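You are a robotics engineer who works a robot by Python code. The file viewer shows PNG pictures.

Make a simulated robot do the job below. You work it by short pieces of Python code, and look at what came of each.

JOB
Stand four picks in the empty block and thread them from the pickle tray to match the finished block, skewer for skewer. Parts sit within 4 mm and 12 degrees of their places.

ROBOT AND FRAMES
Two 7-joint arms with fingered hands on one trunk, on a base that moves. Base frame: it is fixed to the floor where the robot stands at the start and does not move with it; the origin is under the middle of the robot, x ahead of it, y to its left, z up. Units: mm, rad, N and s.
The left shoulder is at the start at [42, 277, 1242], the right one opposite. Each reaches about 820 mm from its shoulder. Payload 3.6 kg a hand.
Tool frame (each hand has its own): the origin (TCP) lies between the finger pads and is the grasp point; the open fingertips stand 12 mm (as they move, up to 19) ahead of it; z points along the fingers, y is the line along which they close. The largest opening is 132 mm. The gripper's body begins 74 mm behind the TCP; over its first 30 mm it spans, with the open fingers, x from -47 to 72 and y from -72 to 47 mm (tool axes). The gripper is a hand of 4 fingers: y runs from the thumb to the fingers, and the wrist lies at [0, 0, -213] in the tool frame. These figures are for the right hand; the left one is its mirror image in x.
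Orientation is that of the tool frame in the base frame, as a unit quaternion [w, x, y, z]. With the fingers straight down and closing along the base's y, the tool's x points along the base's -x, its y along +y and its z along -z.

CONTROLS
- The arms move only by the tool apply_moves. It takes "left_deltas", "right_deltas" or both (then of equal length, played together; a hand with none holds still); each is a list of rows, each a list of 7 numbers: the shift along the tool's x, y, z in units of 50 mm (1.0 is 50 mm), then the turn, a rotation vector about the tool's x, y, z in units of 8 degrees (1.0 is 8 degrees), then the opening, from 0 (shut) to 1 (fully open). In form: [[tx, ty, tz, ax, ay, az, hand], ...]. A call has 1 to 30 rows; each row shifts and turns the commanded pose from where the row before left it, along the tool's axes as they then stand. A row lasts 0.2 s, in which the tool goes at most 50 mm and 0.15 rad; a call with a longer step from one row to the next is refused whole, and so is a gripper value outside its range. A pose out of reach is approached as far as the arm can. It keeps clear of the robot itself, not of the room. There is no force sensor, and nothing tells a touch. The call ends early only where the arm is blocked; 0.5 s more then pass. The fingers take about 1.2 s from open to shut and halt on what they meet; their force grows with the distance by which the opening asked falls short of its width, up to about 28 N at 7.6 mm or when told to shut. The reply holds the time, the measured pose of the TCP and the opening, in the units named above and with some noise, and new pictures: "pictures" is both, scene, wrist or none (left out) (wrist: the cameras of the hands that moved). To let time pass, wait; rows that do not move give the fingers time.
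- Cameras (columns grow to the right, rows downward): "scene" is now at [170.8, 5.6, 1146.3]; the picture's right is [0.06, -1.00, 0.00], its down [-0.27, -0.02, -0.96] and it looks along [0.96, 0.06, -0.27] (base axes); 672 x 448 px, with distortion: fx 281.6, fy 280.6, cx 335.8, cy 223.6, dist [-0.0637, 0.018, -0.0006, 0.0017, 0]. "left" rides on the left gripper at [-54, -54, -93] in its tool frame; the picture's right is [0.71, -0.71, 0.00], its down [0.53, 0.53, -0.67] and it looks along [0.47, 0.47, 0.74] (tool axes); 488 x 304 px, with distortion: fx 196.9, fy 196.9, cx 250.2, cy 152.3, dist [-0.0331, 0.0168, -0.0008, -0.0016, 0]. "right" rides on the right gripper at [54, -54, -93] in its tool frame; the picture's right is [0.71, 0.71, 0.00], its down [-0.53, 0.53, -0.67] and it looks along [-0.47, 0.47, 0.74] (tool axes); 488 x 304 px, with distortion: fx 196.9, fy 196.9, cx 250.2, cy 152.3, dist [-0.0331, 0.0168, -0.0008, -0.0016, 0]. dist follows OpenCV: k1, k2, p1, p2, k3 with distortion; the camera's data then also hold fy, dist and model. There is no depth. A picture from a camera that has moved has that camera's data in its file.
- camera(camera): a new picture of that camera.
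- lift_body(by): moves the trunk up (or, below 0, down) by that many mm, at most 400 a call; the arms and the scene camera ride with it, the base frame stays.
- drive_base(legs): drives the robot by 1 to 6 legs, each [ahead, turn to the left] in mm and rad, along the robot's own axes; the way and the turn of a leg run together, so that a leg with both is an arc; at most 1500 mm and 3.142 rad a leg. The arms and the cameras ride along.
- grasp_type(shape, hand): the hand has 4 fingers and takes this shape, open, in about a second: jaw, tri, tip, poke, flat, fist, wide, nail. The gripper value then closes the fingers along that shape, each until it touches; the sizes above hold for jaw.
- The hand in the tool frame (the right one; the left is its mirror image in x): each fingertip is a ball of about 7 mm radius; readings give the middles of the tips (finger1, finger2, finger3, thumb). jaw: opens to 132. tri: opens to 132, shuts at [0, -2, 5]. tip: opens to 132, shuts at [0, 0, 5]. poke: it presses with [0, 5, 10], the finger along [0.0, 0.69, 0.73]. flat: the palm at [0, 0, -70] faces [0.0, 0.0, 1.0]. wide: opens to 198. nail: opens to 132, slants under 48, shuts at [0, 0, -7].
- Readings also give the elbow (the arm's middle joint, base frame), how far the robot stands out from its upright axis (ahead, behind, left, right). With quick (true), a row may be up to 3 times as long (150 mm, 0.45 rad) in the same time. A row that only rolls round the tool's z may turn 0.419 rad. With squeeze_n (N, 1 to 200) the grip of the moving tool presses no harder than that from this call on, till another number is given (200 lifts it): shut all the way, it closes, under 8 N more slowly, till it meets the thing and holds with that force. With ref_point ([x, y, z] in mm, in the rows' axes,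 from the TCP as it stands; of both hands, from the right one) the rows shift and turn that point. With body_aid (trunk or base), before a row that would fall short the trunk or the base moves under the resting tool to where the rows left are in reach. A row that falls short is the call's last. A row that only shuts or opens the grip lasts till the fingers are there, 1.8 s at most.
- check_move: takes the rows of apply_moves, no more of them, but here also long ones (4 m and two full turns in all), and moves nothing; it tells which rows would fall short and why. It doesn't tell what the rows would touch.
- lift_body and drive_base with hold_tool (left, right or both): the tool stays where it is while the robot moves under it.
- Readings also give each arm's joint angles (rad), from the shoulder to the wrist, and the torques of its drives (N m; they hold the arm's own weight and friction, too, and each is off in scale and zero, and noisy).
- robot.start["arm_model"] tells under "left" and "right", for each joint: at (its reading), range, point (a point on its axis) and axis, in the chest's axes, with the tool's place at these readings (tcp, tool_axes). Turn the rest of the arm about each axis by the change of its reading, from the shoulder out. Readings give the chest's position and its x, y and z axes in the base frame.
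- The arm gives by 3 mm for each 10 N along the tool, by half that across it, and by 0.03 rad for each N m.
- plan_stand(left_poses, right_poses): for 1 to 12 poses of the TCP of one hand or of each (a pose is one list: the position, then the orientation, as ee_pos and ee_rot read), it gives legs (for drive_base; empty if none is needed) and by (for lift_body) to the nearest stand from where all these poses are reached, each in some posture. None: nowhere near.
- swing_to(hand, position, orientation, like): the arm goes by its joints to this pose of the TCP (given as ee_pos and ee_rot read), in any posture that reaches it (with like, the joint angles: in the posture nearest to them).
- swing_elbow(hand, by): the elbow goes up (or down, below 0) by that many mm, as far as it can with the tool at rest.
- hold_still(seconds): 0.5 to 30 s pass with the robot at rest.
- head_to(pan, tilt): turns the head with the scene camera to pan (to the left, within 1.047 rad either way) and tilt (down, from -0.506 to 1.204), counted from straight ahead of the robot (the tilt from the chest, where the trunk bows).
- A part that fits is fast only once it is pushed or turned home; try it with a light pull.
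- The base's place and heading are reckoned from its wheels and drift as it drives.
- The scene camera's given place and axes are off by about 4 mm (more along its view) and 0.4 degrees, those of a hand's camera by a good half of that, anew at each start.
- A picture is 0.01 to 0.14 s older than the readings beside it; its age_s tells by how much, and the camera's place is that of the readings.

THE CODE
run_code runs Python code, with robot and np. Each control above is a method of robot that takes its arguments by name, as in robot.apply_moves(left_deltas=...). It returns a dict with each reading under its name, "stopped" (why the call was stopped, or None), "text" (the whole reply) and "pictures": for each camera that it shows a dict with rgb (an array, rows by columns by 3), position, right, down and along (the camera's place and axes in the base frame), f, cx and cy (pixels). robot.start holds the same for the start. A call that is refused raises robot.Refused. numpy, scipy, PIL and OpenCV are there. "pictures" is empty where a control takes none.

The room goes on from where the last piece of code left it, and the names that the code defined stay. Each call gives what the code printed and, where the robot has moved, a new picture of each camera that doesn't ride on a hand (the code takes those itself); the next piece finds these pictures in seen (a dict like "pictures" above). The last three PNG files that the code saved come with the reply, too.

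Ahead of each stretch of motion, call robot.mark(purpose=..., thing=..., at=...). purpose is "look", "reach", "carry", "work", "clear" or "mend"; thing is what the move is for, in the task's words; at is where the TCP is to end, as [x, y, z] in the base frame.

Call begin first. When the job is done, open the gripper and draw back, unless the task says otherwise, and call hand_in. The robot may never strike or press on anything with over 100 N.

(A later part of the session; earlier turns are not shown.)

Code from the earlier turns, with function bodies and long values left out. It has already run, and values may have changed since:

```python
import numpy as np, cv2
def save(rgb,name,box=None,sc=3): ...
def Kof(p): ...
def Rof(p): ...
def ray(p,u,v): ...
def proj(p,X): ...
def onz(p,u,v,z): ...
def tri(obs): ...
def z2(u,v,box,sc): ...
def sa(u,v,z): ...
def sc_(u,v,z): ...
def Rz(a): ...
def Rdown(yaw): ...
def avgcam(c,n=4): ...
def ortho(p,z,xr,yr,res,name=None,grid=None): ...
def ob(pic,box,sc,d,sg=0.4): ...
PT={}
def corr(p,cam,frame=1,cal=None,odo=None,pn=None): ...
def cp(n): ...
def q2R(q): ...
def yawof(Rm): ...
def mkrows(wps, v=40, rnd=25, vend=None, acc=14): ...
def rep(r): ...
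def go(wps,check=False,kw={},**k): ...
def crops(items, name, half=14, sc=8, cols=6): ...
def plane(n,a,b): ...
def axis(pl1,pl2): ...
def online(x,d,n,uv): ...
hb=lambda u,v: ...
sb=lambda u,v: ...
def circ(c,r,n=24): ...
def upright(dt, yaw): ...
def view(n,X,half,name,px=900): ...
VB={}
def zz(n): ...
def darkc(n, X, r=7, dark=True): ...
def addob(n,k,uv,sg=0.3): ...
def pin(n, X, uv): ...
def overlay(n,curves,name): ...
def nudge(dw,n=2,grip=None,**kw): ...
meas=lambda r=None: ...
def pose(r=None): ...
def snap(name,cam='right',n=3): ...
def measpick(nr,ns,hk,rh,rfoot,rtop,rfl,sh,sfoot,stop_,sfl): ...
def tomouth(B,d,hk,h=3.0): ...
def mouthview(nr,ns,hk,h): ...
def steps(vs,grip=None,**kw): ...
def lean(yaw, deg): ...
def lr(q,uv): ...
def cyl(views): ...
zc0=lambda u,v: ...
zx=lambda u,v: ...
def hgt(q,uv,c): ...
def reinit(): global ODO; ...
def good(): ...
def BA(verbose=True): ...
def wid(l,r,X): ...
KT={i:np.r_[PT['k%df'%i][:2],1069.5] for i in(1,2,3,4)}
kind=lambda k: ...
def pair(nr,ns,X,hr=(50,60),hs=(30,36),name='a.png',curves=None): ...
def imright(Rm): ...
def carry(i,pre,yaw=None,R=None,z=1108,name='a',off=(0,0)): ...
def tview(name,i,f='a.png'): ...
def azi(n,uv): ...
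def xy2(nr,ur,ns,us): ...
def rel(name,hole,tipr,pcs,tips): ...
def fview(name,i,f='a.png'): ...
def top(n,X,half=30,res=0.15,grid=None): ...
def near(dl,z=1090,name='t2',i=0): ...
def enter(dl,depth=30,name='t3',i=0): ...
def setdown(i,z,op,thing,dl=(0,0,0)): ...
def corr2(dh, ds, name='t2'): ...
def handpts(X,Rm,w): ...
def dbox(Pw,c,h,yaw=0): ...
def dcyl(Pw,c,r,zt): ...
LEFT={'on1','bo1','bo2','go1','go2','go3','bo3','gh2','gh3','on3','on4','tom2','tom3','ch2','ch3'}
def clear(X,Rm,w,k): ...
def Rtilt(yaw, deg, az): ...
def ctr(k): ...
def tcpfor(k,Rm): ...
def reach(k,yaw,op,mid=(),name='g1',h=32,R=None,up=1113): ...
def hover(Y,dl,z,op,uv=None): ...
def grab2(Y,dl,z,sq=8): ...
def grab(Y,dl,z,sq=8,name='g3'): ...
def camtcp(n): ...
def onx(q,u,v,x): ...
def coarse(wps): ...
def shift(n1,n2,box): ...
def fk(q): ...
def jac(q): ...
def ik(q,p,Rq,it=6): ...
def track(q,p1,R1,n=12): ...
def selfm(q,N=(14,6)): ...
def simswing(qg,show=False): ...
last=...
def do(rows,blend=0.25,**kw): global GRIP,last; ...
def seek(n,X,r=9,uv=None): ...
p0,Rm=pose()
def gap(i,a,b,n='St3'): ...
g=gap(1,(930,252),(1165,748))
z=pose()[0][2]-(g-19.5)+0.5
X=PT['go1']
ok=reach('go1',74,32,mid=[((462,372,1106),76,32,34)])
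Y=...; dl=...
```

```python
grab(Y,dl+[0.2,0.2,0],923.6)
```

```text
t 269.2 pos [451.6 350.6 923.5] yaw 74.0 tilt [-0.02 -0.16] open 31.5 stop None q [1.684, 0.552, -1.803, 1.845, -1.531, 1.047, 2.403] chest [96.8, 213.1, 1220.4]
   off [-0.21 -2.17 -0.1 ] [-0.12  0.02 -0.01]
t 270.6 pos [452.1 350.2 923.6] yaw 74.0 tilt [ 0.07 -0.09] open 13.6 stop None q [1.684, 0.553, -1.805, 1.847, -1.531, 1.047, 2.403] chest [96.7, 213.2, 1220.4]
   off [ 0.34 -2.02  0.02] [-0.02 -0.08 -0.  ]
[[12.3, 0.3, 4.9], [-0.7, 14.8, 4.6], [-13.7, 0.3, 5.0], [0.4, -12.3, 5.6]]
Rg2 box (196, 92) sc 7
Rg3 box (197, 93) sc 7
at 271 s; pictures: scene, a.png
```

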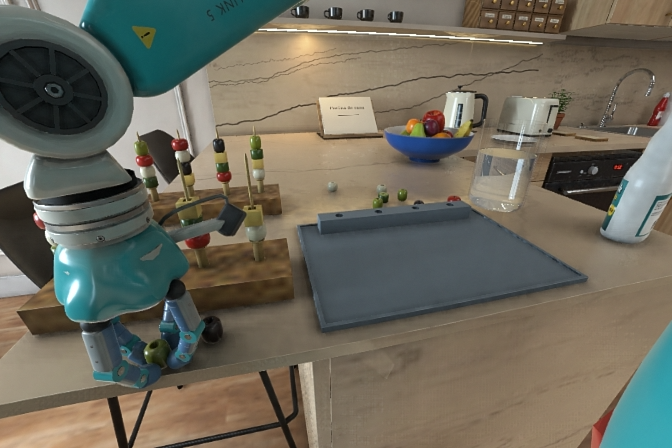

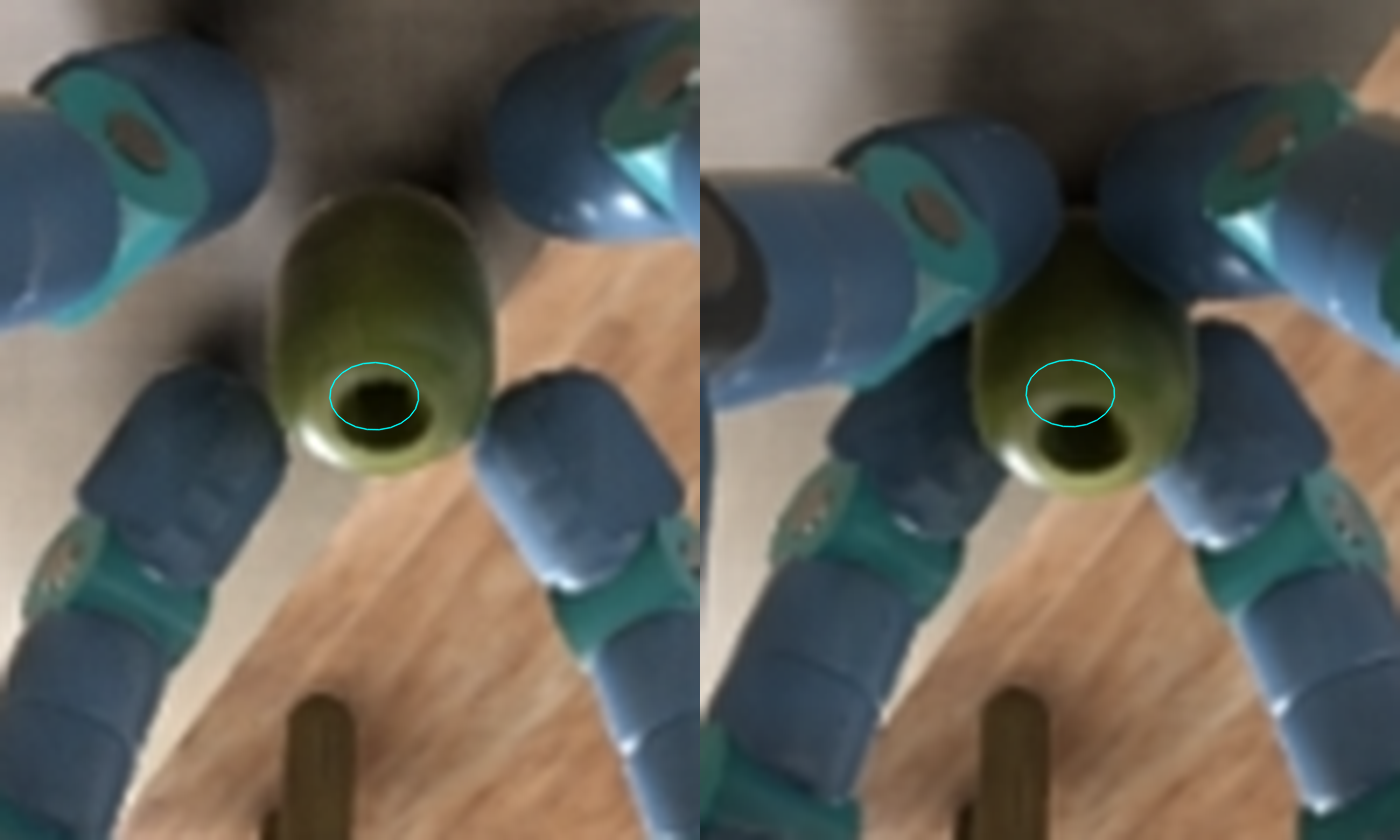

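```python
LEFT.discard('go1');p0,_=pose()
robot.mark(purpose='carry',thing='green olive',at=[553.,462.,1047.])
ok=carry(1,[(p0+[0,0,42],None,None,13),((458,400,1085),78,None,34),((480,430,1124),80,None,28)],yaw=80,name='t1',z=1111,off=(1.2,-1.0))
if ok:tview('t1',1)
```

```text
t 273.9 pos [ 555.2  460.1 1110.5] yaw 79.9 tilt [0. 0.] open 13.6 stop None q [1.869, 0.412, -1.553, 1.065, -1.175, 1.499, 1.709] chest [96.8, 213.3, 1220.4]
   off [ 0.17 -0.85 -0.5 ] [ 0.   -0.   -0.14]
[[12.3, 0.3, 4.9], [-0.7, 14.8, 4.6], [-13.7, 0.3, 5.0], [0.4, -12.3, 5.6]]
Rt1 box (217, 75) sc 10
St1 box (-14, 98) sc 10
at 274 s; pictures: scene, a.png
```

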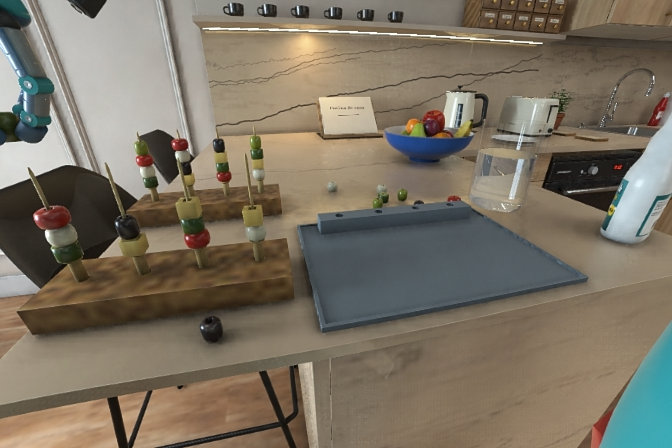

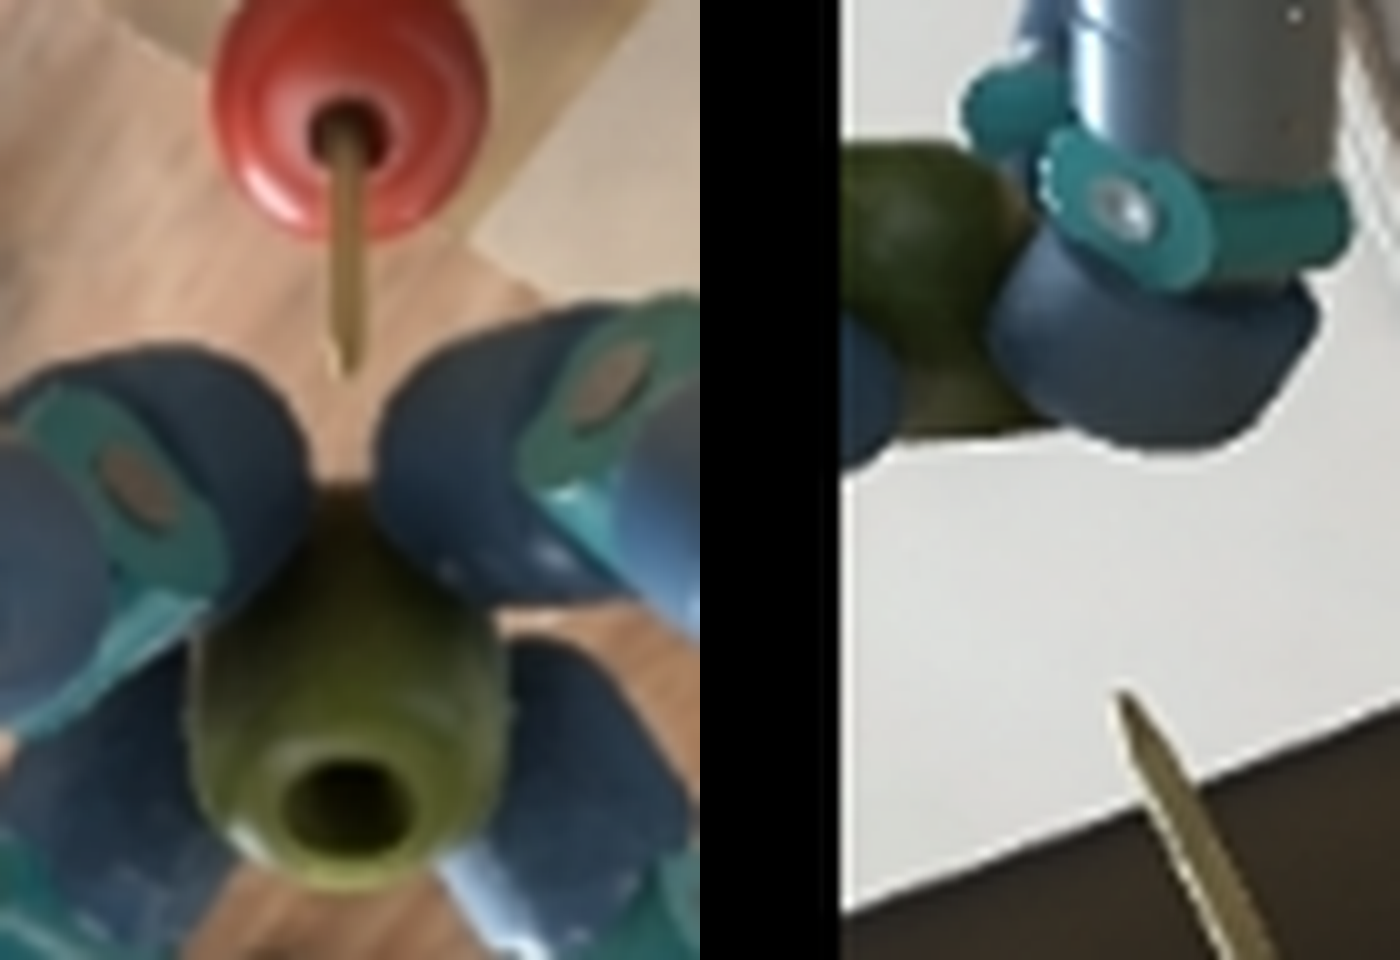

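```python
dl=rel('t1',(348,808),(345,378),(948,362),(1122,692));print(camtcp('Rt1')[0])
near(dl,1091.5)
```

```text
piece [553.96 462.9 ] z(hand top, scene mid) [1118.05 1099.1 ] tip [554.26 462.39] [1070.67 1069.44] piece-tcp(tool) [-2.54  1.72 -7.55] shift [ 0.3  -0.51]
[ 556.22  462.04 1109.74]
t 274.9 pos [ 554.8  460.1 1089.5] yaw 79.9 tilt [0.09 0.07] open 13.7 stop None q [1.843, 0.407, -1.567, 1.084, -1.192, 1.466, 1.719] chest [96.8, 213.4, 1220.4]
   off [-0.62  0.07 -2.  ] [ 0.07 -0.09 -0.1 ]
Rt2 box (217, 74) sc 10
St2 box (-3, 120) sc 10
at 275 s; pictures: scene, a.png
```

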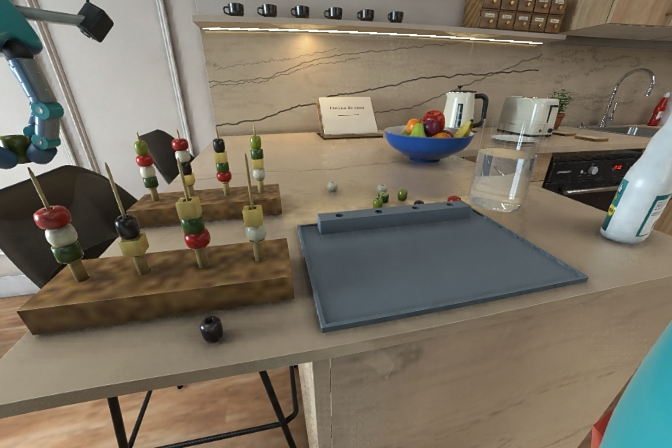

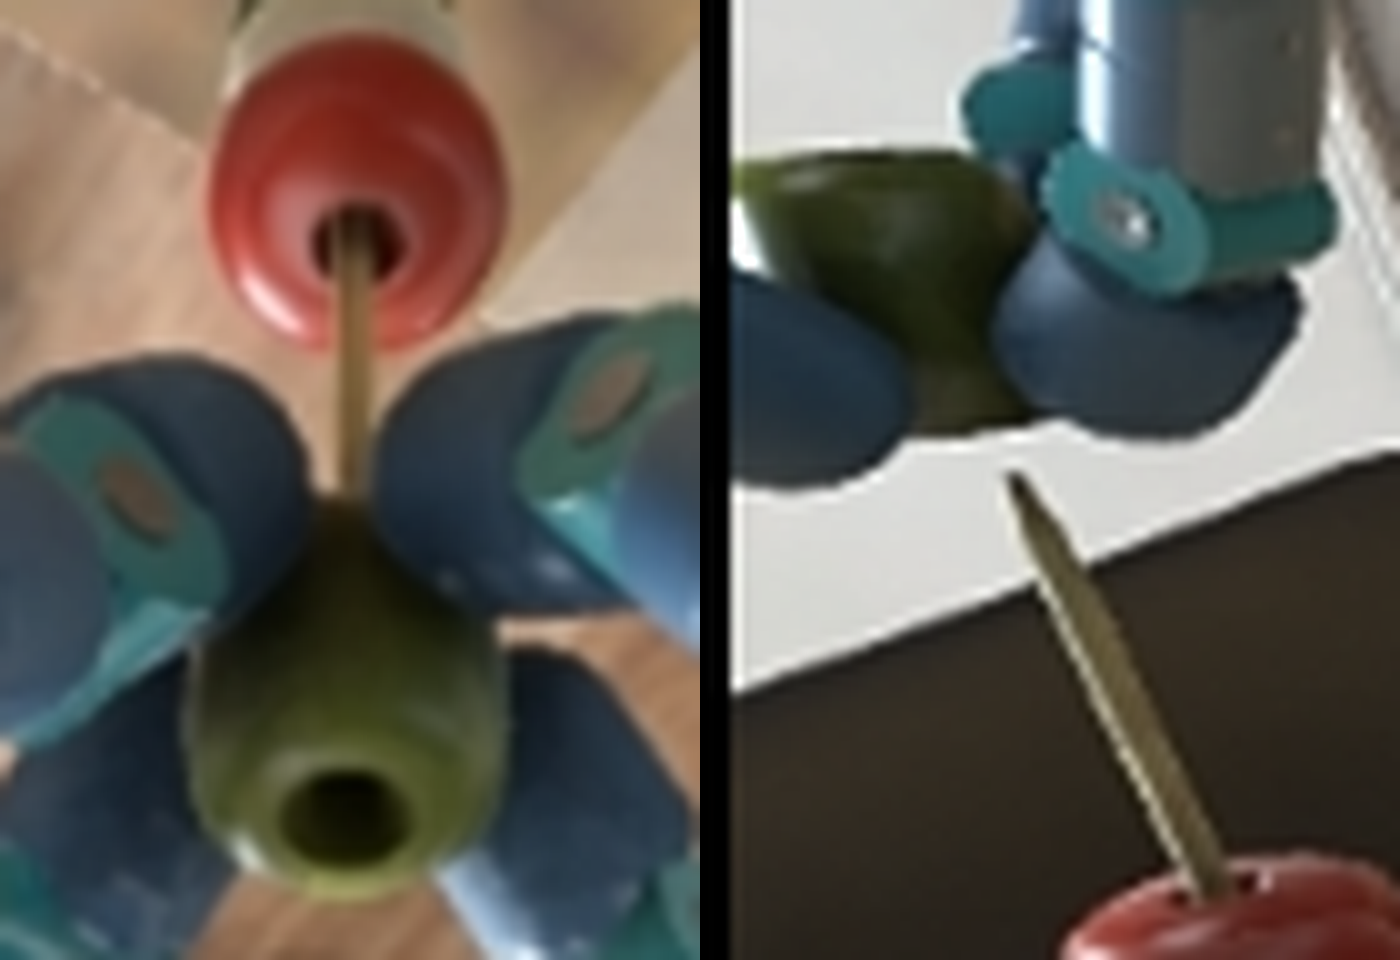

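```python
enter(corr2(5,7)*0.8,32)
```

```text
shift [-0.01 -0.56  0.  ]
t 276.8 pos [ 556.4  458.1 1059.2] yaw 79.9 tilt [0.09 0.07] open 13.6 stop None q [1.798, 0.401, -1.59, 1.11, -1.222, 1.41, 1.735] chest [96.8, 213.3, 1220.4]
   off [ 1.14 -1.5   0.2 ] [ 0.06 -0.07 -0.08]
Rt3 box (216, 74) sc 10
St3 box (15, 150) sc 10
at 277 s; pictures: scene, a.png
```

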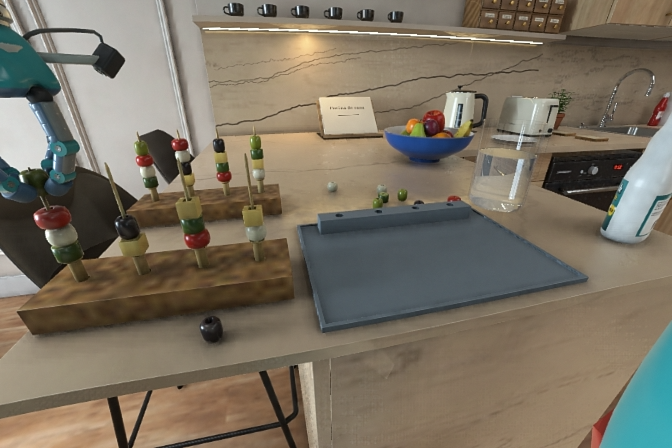

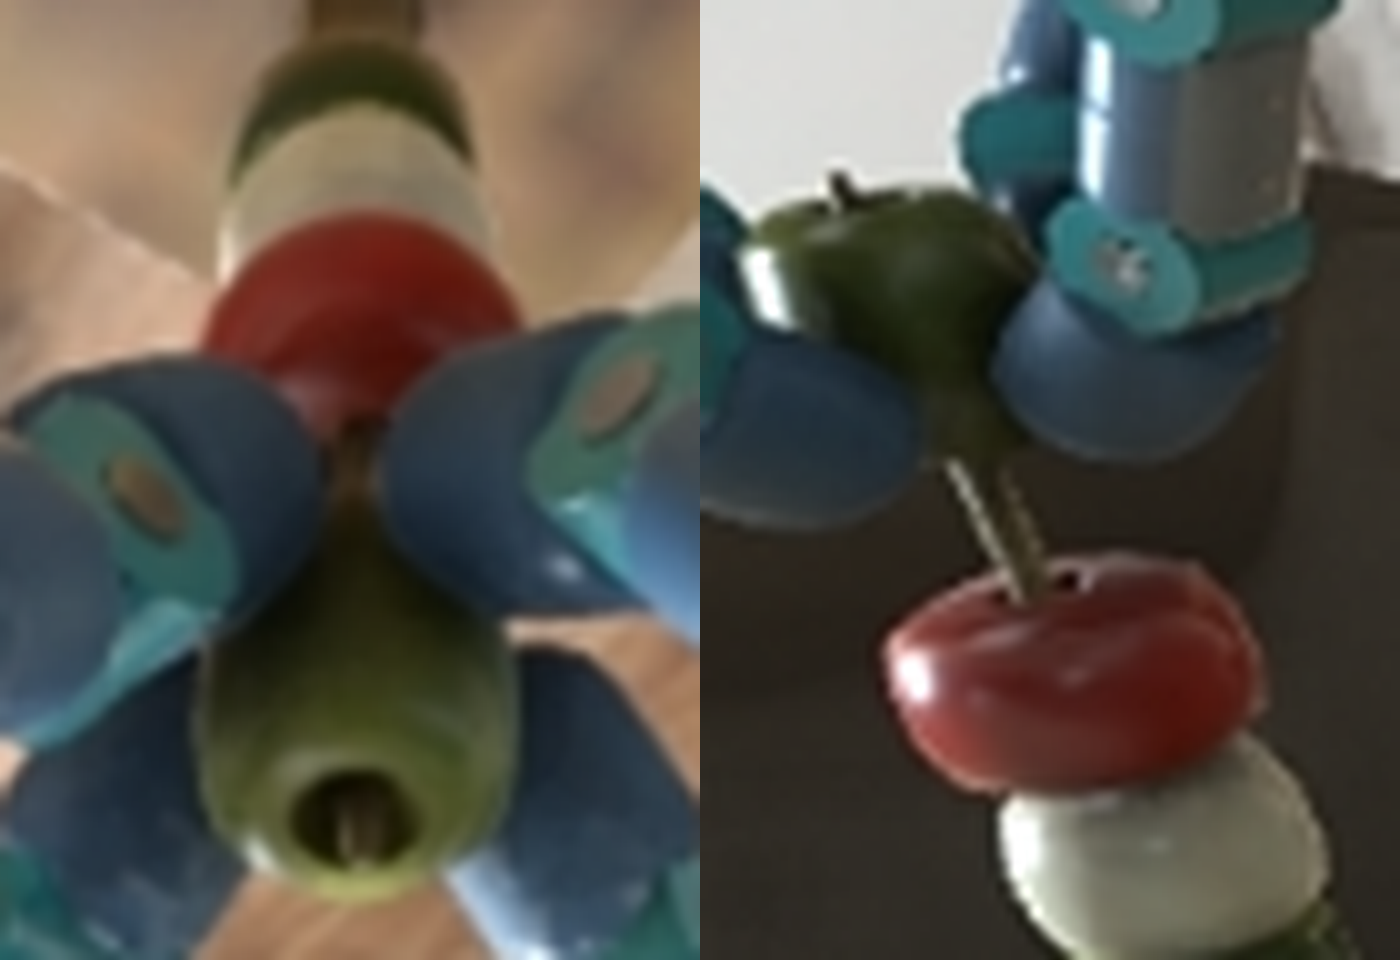

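```python
g=gap(1,(852,202),(1037,588));z=pose()[0][2]-(g-24)+0.5;print(z)
setdown(1,float(np.clip(z,1044,1048.5)),29,'green olive')
```

```text
piece top 1066.9000000000242 stack top 1027.8000000000154 tcp 1059.05
1044.4499999999912
t 277.9 pos [ 556.6  460.7 1043.9] yaw 79.9 tilt [0.01 0.16] open 13.6 stop None q [1.777, 0.393, -1.599, 1.112, -1.236, 1.389, 1.738] chest [96.8, 213.3, 1220.4]
   off [ 1.06  1.47 -0.55] [ 0.13  0.02 -0.06]
t 279.0 pos [ 556.9  460.7 1044.3] yaw 79.9 tilt [0.09 0.07] open 28.3 stop None q [1.777, 0.393, -1.599, 1.112, -1.236, 1.389, 1.738] chest [96.8, 213.3, 1220.4]
   off [ 1.09  1.1  -0.01] [ 0.01 -0.06 -0.04]
Rt4 box (194, 41) sc 6
St4 box (-5, 140) sc 6
at 279 s; pictures: scene, a.png
```

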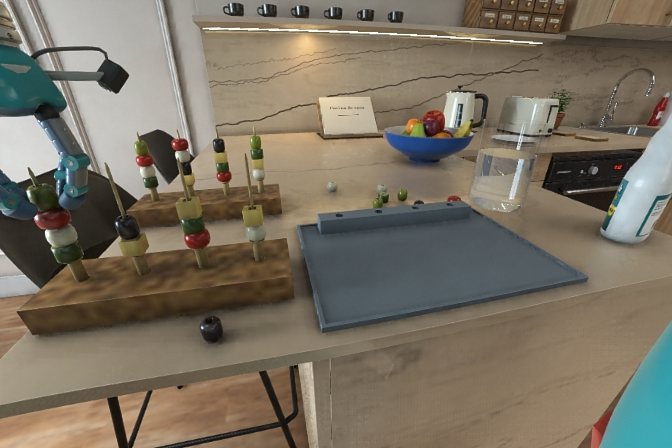

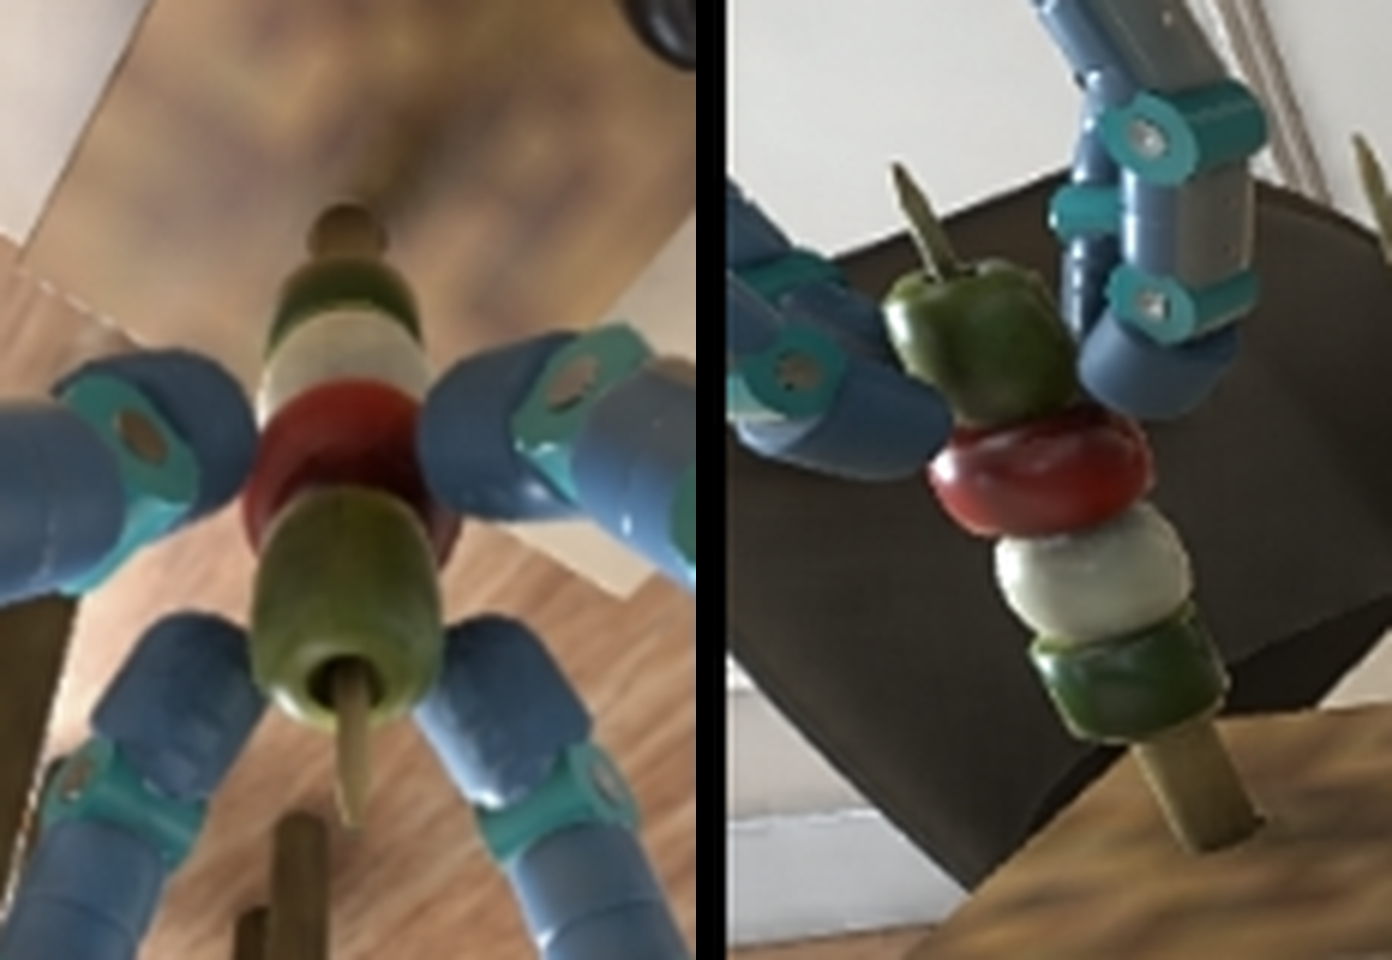

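```python
k='bo2'
for y in(40,46,52):
    for d in(0,5,8):
        R_=Rtilt(y,d,180);print(y,d,clear(PT[k]-[0,0,4.5]-(R_@[0,0,5.])*[1,1,0],R_,29,k))
```

```text
40 0 {'block': -0.7, 'counter': 5.9, 'tray': 74.8, 'rack': 181.4}
40 5 {'block': 1.8, 'counter': 4.6, 'tray': 75.5, 'rack': 184.2}
40 8 {'block': 3.5, 'counter': 3.8, 'tray': 76.0, 'rack': 185.9}
46 0 {'block': 1.6, 'counter': 5.9, 'tray': 77.3, 'rack': 180.4}
46 5 {'block': 4.3, 'counter': 4.7, 'tray': 77.2, 'rack': 183.2}
46 8 {'counter': 3.9, 'block': 5.9, 'tray': 77.0, 'rack': 184.9}
52 0 {'block': -0.8, 'counter': 5.9, 'tray': 75.0, 'rack': 179.9}
52 5 {'block': 1.7, 'counter': 4.5, 'tray': 74.5, 'rack': 182.7}
52 8 {'block': 3.5, 'counter': 3.7, 'tray': 74.2, 'rack': 184.5}
at 279 s; pictures: none, as the robot has not moved
```

```python
X=PT['bo2'];Rg=Rtilt(46,8,180);robot.mark(purpose='reach',thing='black olive',at=[float(X[0]),float(X[1]),924.5])
ok=reach('bo2',46,29,mid=[((470,345,1106),Rtilt(58,5,180),29,34)],R=Rg)
if ok:Y,dl=seek('Rg1',X);print(Y,dl)
```

```text
t 282.5 pos [472.1 311.6 959.7] yaw 46.7 tilt [ 7.78 -0.15] open 28.8 stop None q [1.649, 0.698, -1.691, 2.042, -1.696, 1.243, 2.998] chest [96.3, 213.3, 1221.8]
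   off [-1.01  0.31 -1.42] [-0.2   0.2   0.38]
15 [[21.6, 0.2, 5.6], [-0.4, 20.9, 4.9], [-20.8, -0.8, 4.6], [-0.1, -20.8, 4.7]]
Rg1 box (203, 55) sc 7
Sg1 box (179, 286) sc 11
[473.68 312.06 929.12] [ 1.82 -0.36 -0.  ]
at 282 s; pictures: scene, a.png
```

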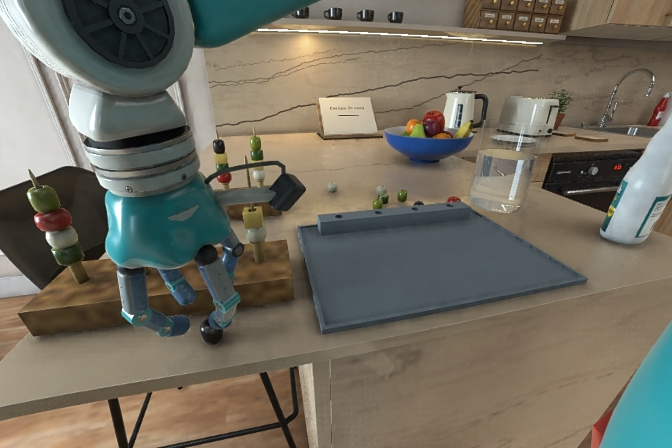

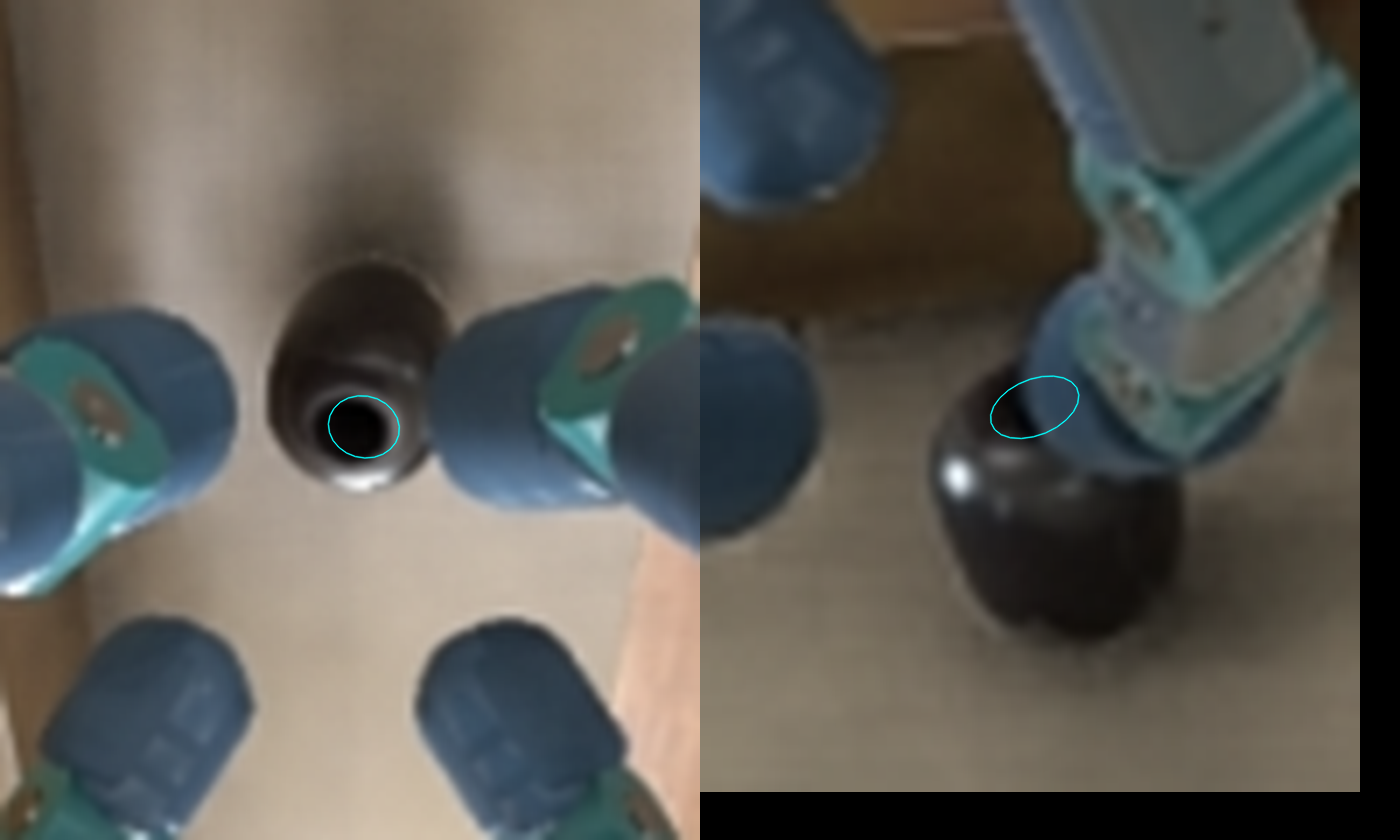

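```python
p0,R_=pose();pm=meas()[0];t=p0+np.array(dl)+0.5*(pm-p0)*[1,1,0]+[-0.6,0,0];t[2]=924.6;Rn=Rz(2.5)@R_
rows=mkrows([([t[0],t[1],p0[2]-10],Rn,None),(t,None,None)],v=9,acc=5);c=robot.check_move(right_deltas=rows);print(c['text'][:100])
if 'every row is in reach' in c['text']:
    do(rows);snap('Rg2',n=1);do([[0,0,0,0,0,0,0.0]],squeeze_n=8);print(last['right_fingertips'])
    snap('Rg3');pm,Rm=camtcp('Rg3');pair('Rg2','Rg3',Y,hs=(50,60),curves=[circ([*(pm+Rm@[0.4,0.4,5])[:2],Y[2]],3.7)])
```

```text
every row is in reach
right fingertips at the last pose, as now bent (base frame): [[461.0, 295.0, 9
t 283.7 pos [472.7 310.1 925.6] yaw 48.8 tilt [7.68 0.2 ] open 29.0 stop None q [1.585, 0.668, -1.735, 2.011, -1.782, 1.204, 2.974] chest [96.3, 213.1, 1221.8]
   off [-1.   -1.03  1.  ] [-0.09  0.24 -0.1 ]
t 284.8 pos [472.7 309.6 924.6] yaw 48.8 tilt [7.68 0.2 ] open 14.8 stop None q [1.583, 0.668, -1.735, 2.011, -1.784, 1.204, 2.974] chest [96.5, 213.3, 1221.7]
   off [-0.75 -1.27 -0.25] [-0.07  0.18 -0.07]
[[13.9, 0.3, 5.2], [1.0, 15.5, 5.0], [-14.4, 0.5, 5.2], [-0.8, -12.2, 6.2]]
Rg2 box (199, 90) sc 7
Rg3 box (198, 91) sc 7
at 285 s; pictures: scene, a.png
```

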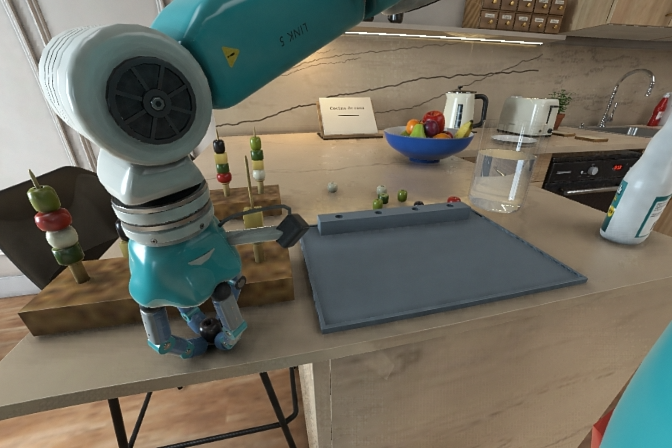

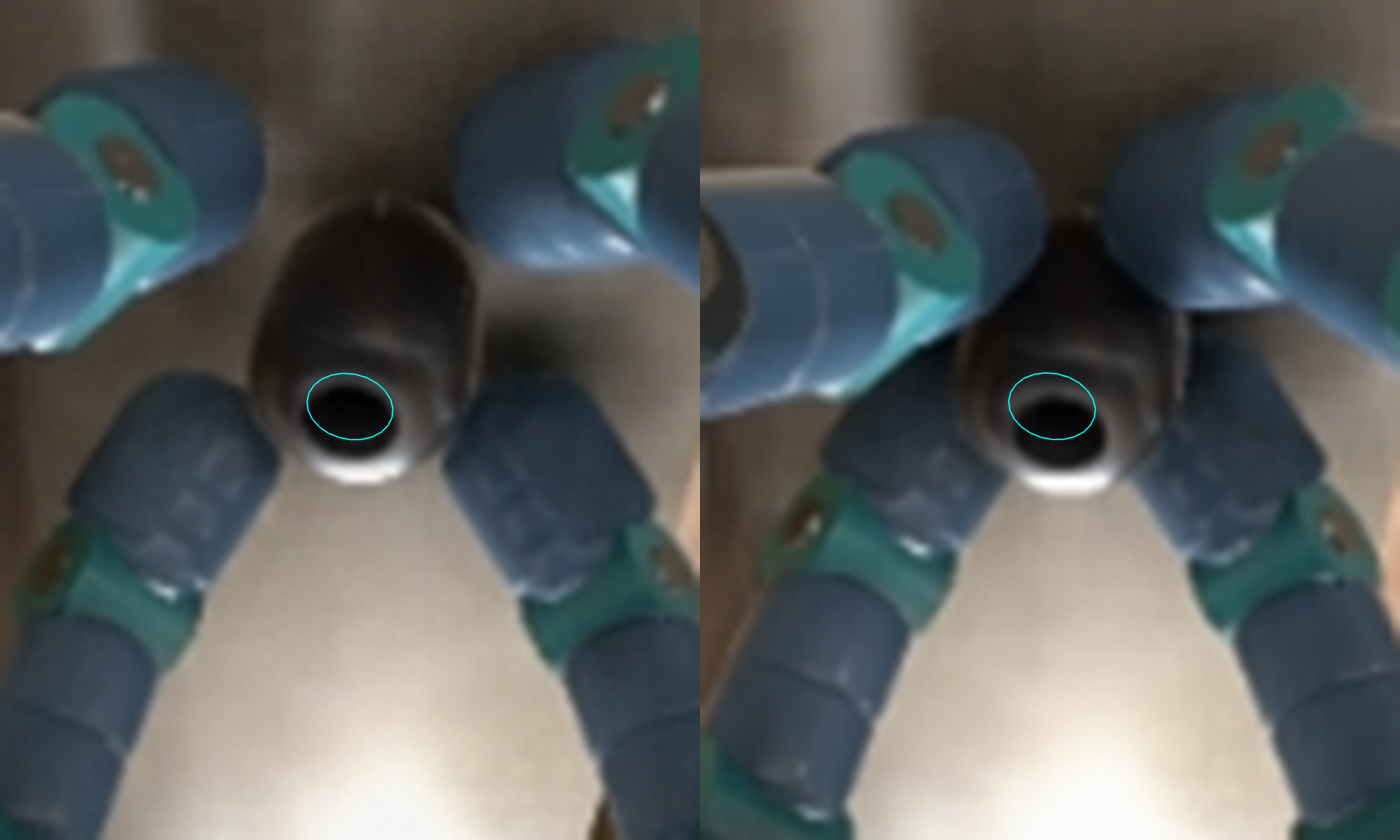

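```python
LEFT.discard('bo2');p0,R_=pose();Rp=Rz(8)@R_
robot.mark(purpose='carry',thing='black olive',at=[555.,330.,1045.])
ok=carry(3,[(p0+[-1,0,42],Rz(2)@R_,None,13),((472,314,1085),Rp,None,34),((486,318,1124),Rp,None,26)],R=Rp,name='t1',z=1112,off=(1.0,-1.0))
if ok:tview('t1',3)
```

```text
t 287.7 pos [ 555.8  331.7 1111.6] yaw 56.7 tilt [7.53 1.45] open 14.9 stop None q [1.815, 0.867, -1.496, 1.791, -1.375, 1.442, 2.4] chest [95.9, 213.6, 1224.2]
   off [-0.63  3.12 -0.4 ] [ 0.11  0.18 -0.08]
[[13.3, 0.8, 5.3], [0.3, 14.6, 4.7], [-14.4, 0.5, 5.2], [0.0, -11.6, 4.7]]
Rt1 box (219, 77) sc 10
St1 box (136, 92) sc 10
at 288 s; pictures: scene, a.png
```

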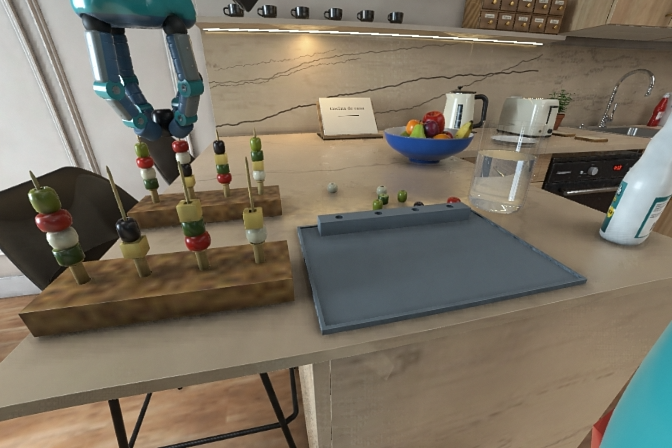

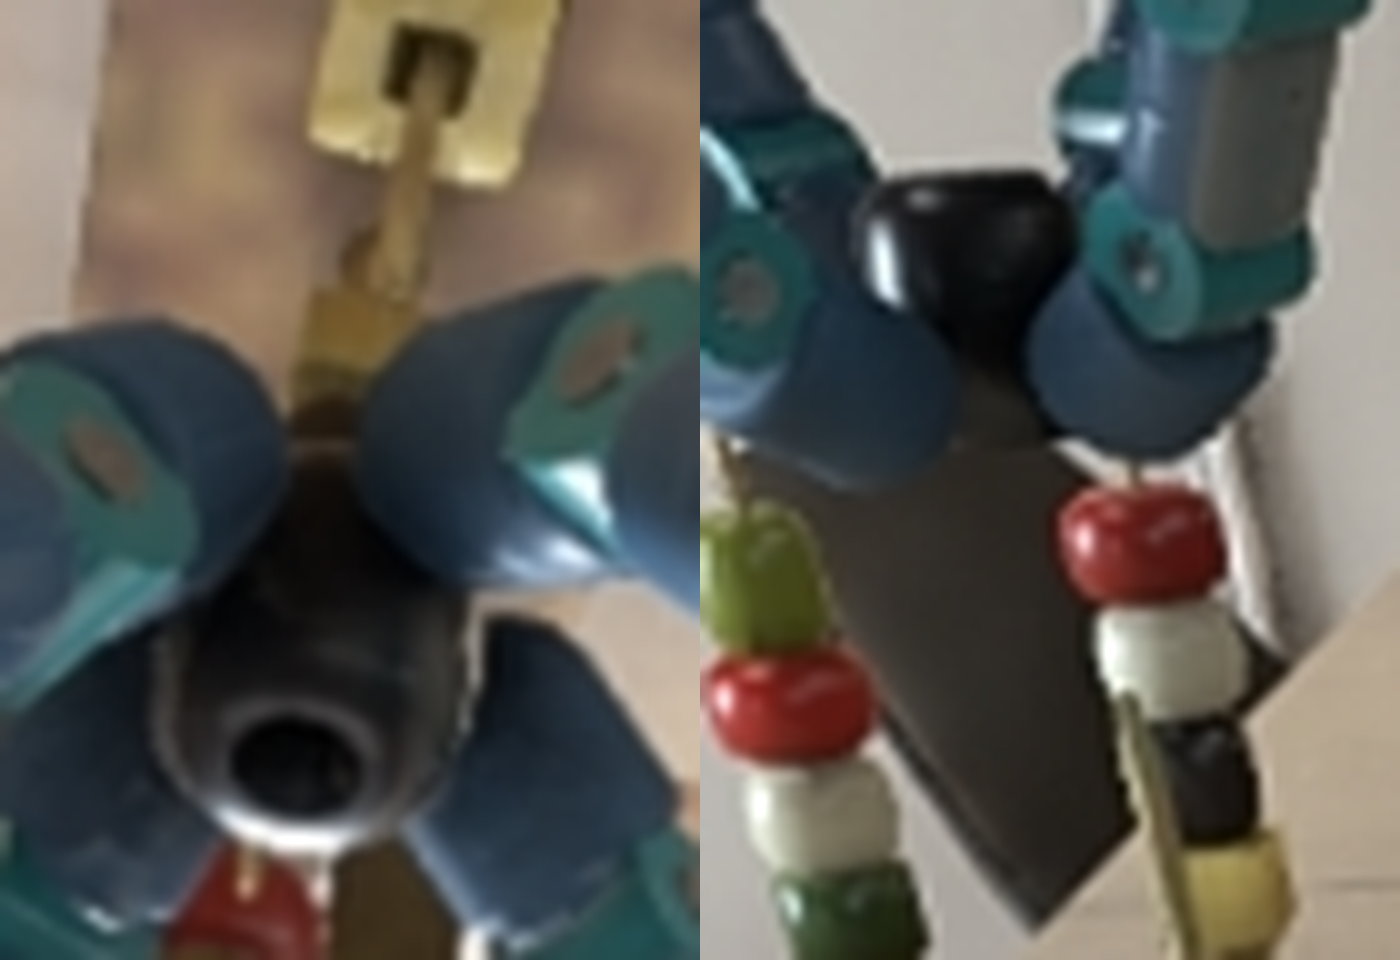

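```python
dl=rel('t1',(297,765),(393,300),(998,372),(1127,693));print(camtcp('Rt1')[0])
p0,_=pose();t=p0+dl+0.1*(meas()[0]-p0)*[1,1,0]
go([([t[0],t[1],1100],None,None),([t[0],t[1],1092],None,None)],v=8,acc=4)
snap('Rt2');snap('St2','scene',4);tview('t2',3)
```

```text
piece [555.27 333.89] z(hand top, scene mid) [1116.3  1100.36] tip [555.68 329.14] [1067.34 1068.96] piece-tcp(tool) [-1.98  1.2  -4.67] shift [ 0.41 -4.75]
[ 556.15  330.03 1112.1 ]
t 288.9 pos [ 556.6  324.1 1093.3] yaw 56.7 tilt [7.63 1.5 ] open 14.9 stop None q [1.782, 0.876, -1.515, 1.827, -1.414, 1.408, 2.419] chest [95.9, 213.6, 1224.2]
   off [-0.04 -0.74  1.3 ] [ 0.14  0.03 -0.06]
Rt2 box (219, 74) sc 10
St2 box (148, 110) sc 10
at 289 s; pictures: scene, a.png
```

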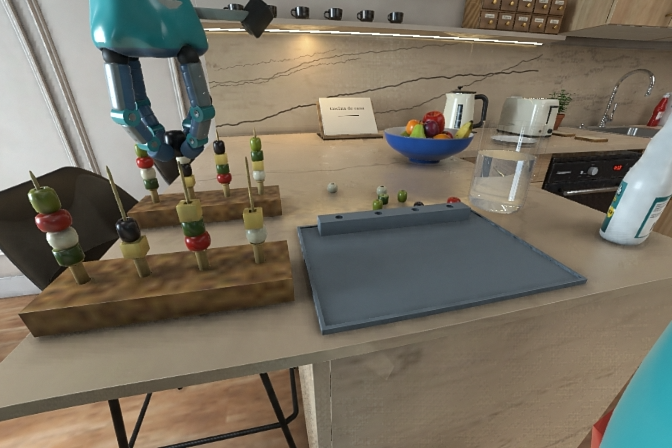

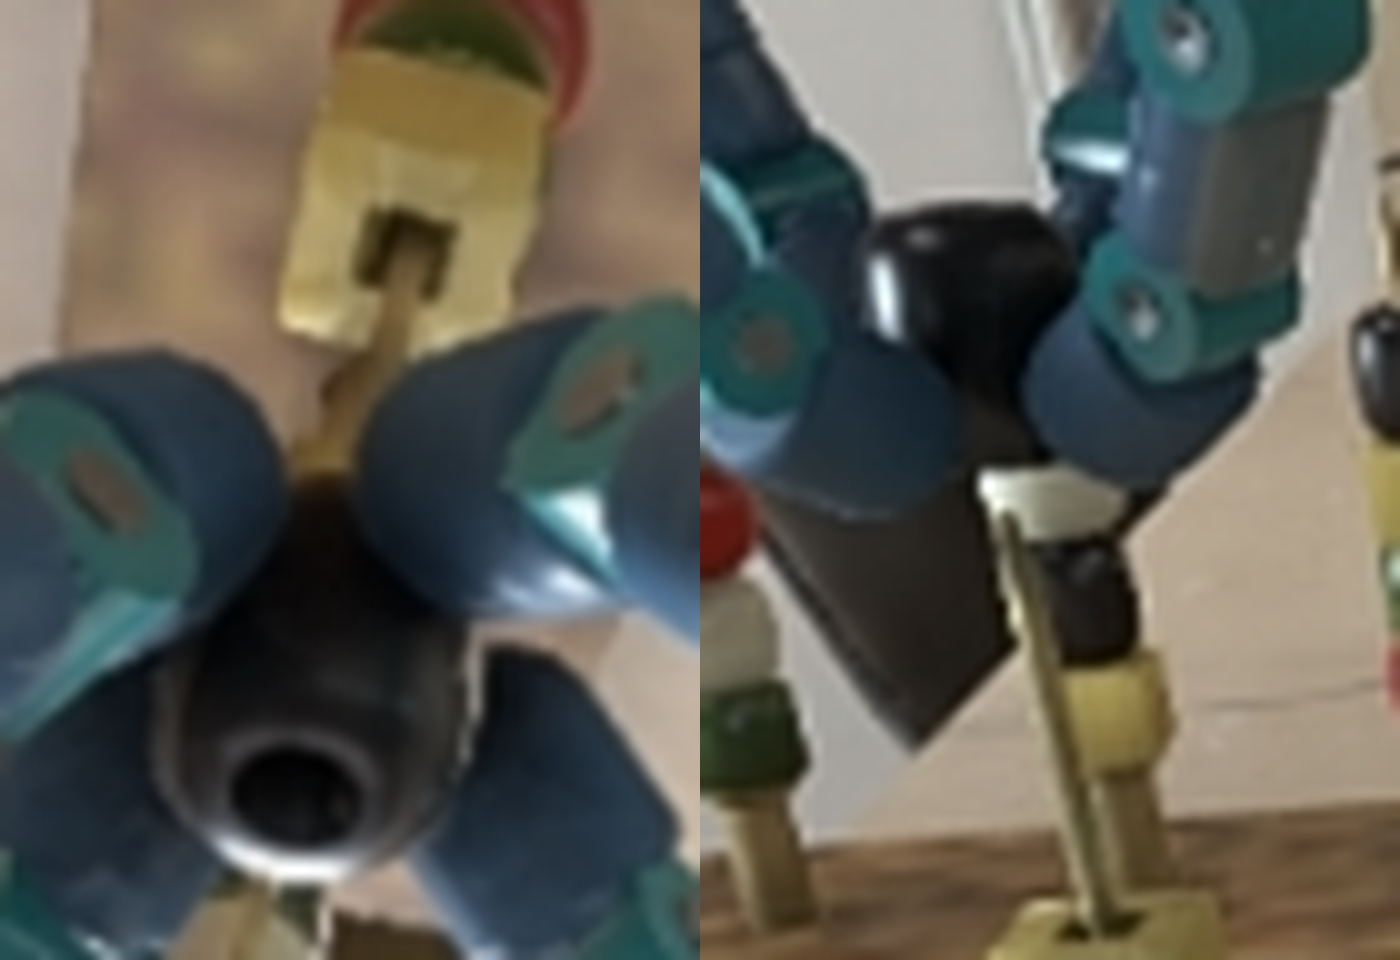

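```python
q=cp('Rt2');a=zz('Rt2');S=onz(q,*a(408,255),1025.);H=onz(q,*a(297,795),camtcp('Rt2')[0][2]+5);print(S,H,S-H)
dl=corr2(14,-16)*0.9;p0,Rm=pose()
go([(p0+dl+[0,0,-1],None,None,2.5),(p0+dl+[0,0,-9],None,None,4),(p0+dl+[0,0,-33],None,None,7)],acc=4,rnd=1)
snap('Rt3');snap('St3','scene',4);tview('t3',3)
```

```text
[ 556.25  330.2  1025.  ] [ 555.68  329.18 1096.91] [  0.57   1.02 -71.91]
shift [-0.93  1.22  0.  ]
t 290.6 pos [ 557.6  324.2 1058.8] yaw 56.7 tilt [7.53 1.45] open 14.9 stop None q [1.745, 0.857, -1.566, 1.841, -1.468, 1.346, 2.443] chest [95.9, 213.7, 1224.5]
   off [ 1.81 -1.55 -0.53] [ 0.05  0.12 -0.05]
Rt3 box (218, 75) sc 10
St3 box (156, 142) sc 10
at 291 s; pictures: scene, a.png
```

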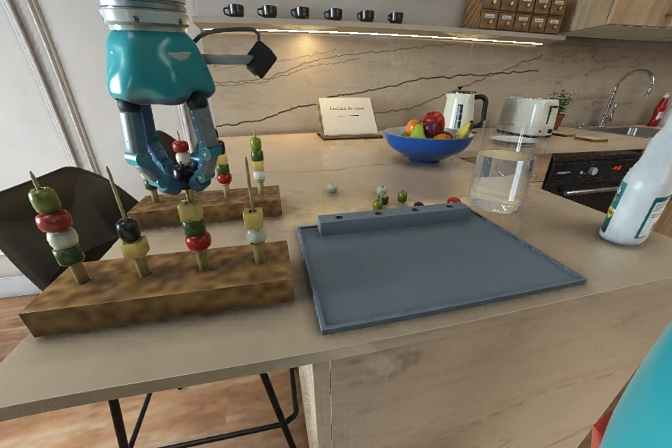

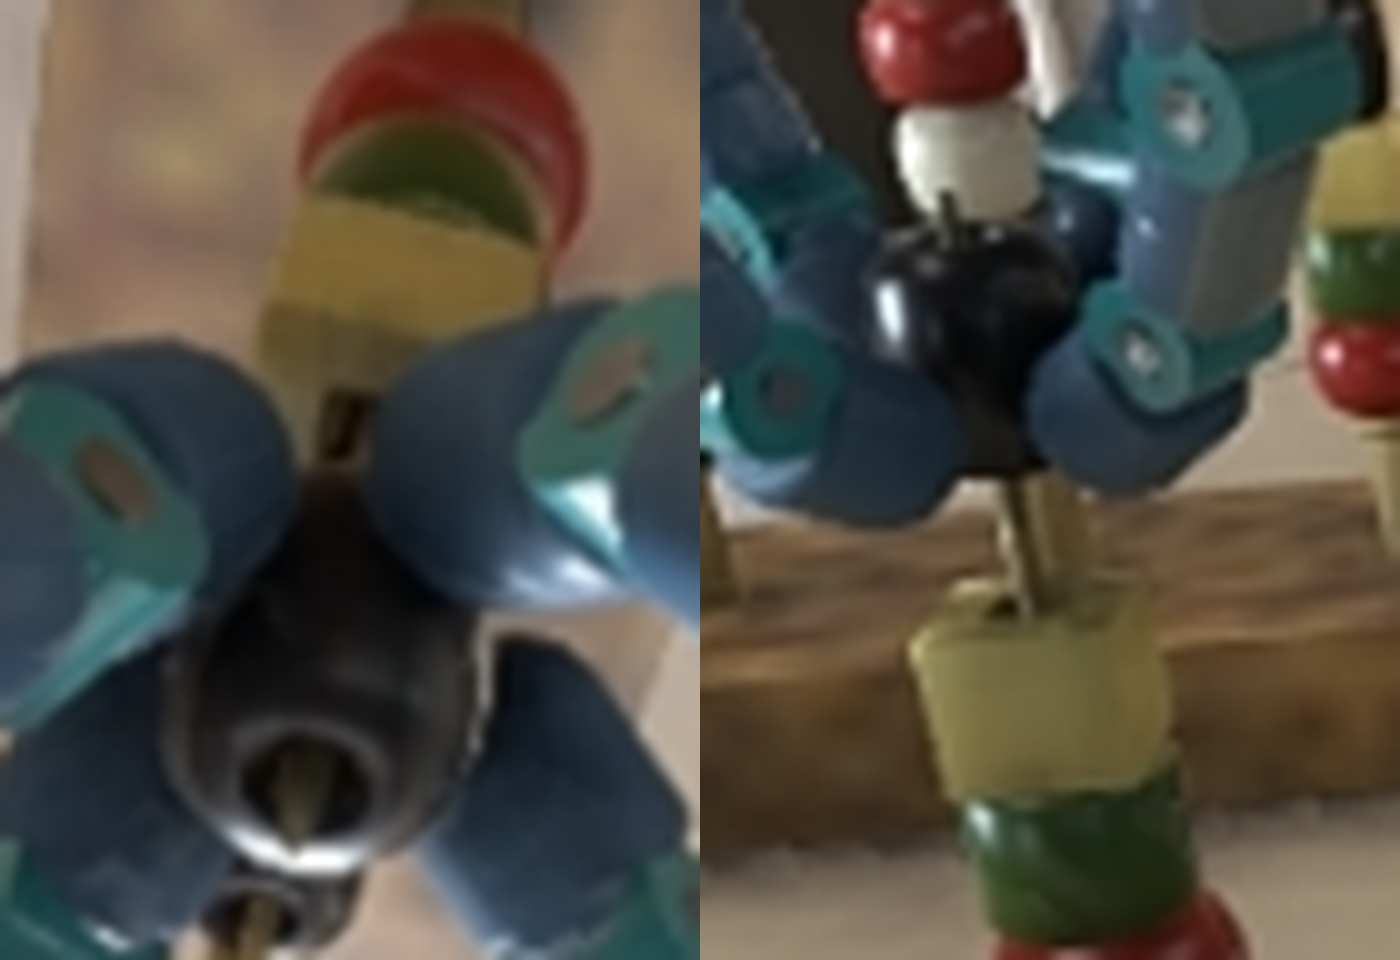

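```python
g=gap(3,(962,238),(1030,607));z=pose()[0][2]-(g-24)+1.0;print(z)
setdown(3,float(np.clip(z,1043,1047.5)),29,'black olive')
```

```text
piece top 1064.8000000000238 stack top 1024.9000000000146 tcp 1059.19375
1044.2937499999907
t 291.5 pos [ 557.4  324.6 1044.9] yaw 56.7 tilt [7.53 1.45] open 14.9 stop None q [1.721, 0.846, -1.58, 1.841, -1.497, 1.325, 2.456] chest [95.9, 213.5, 1224.5]
   off [ 1.16 -0.77  0.61] [ 0.04  0.09 -0.03]
t 292.7 pos [ 557.3  324.8 1045.2] yaw 56.7 tilt [7.63 1.5 ] open 28.9 stop None q [1.721, 0.846, -1.58, 1.843, -1.497, 1.325, 2.456] chest [95.9, 213.6, 1224.5]
   off [ 0.77 -0.37  0.75] [ 0.08 -0.03 -0.02]
Rt4 box (197, 44) sc 6
St4 box (131, 131) sc 6
at 293 s; pictures: scene, a.png
```

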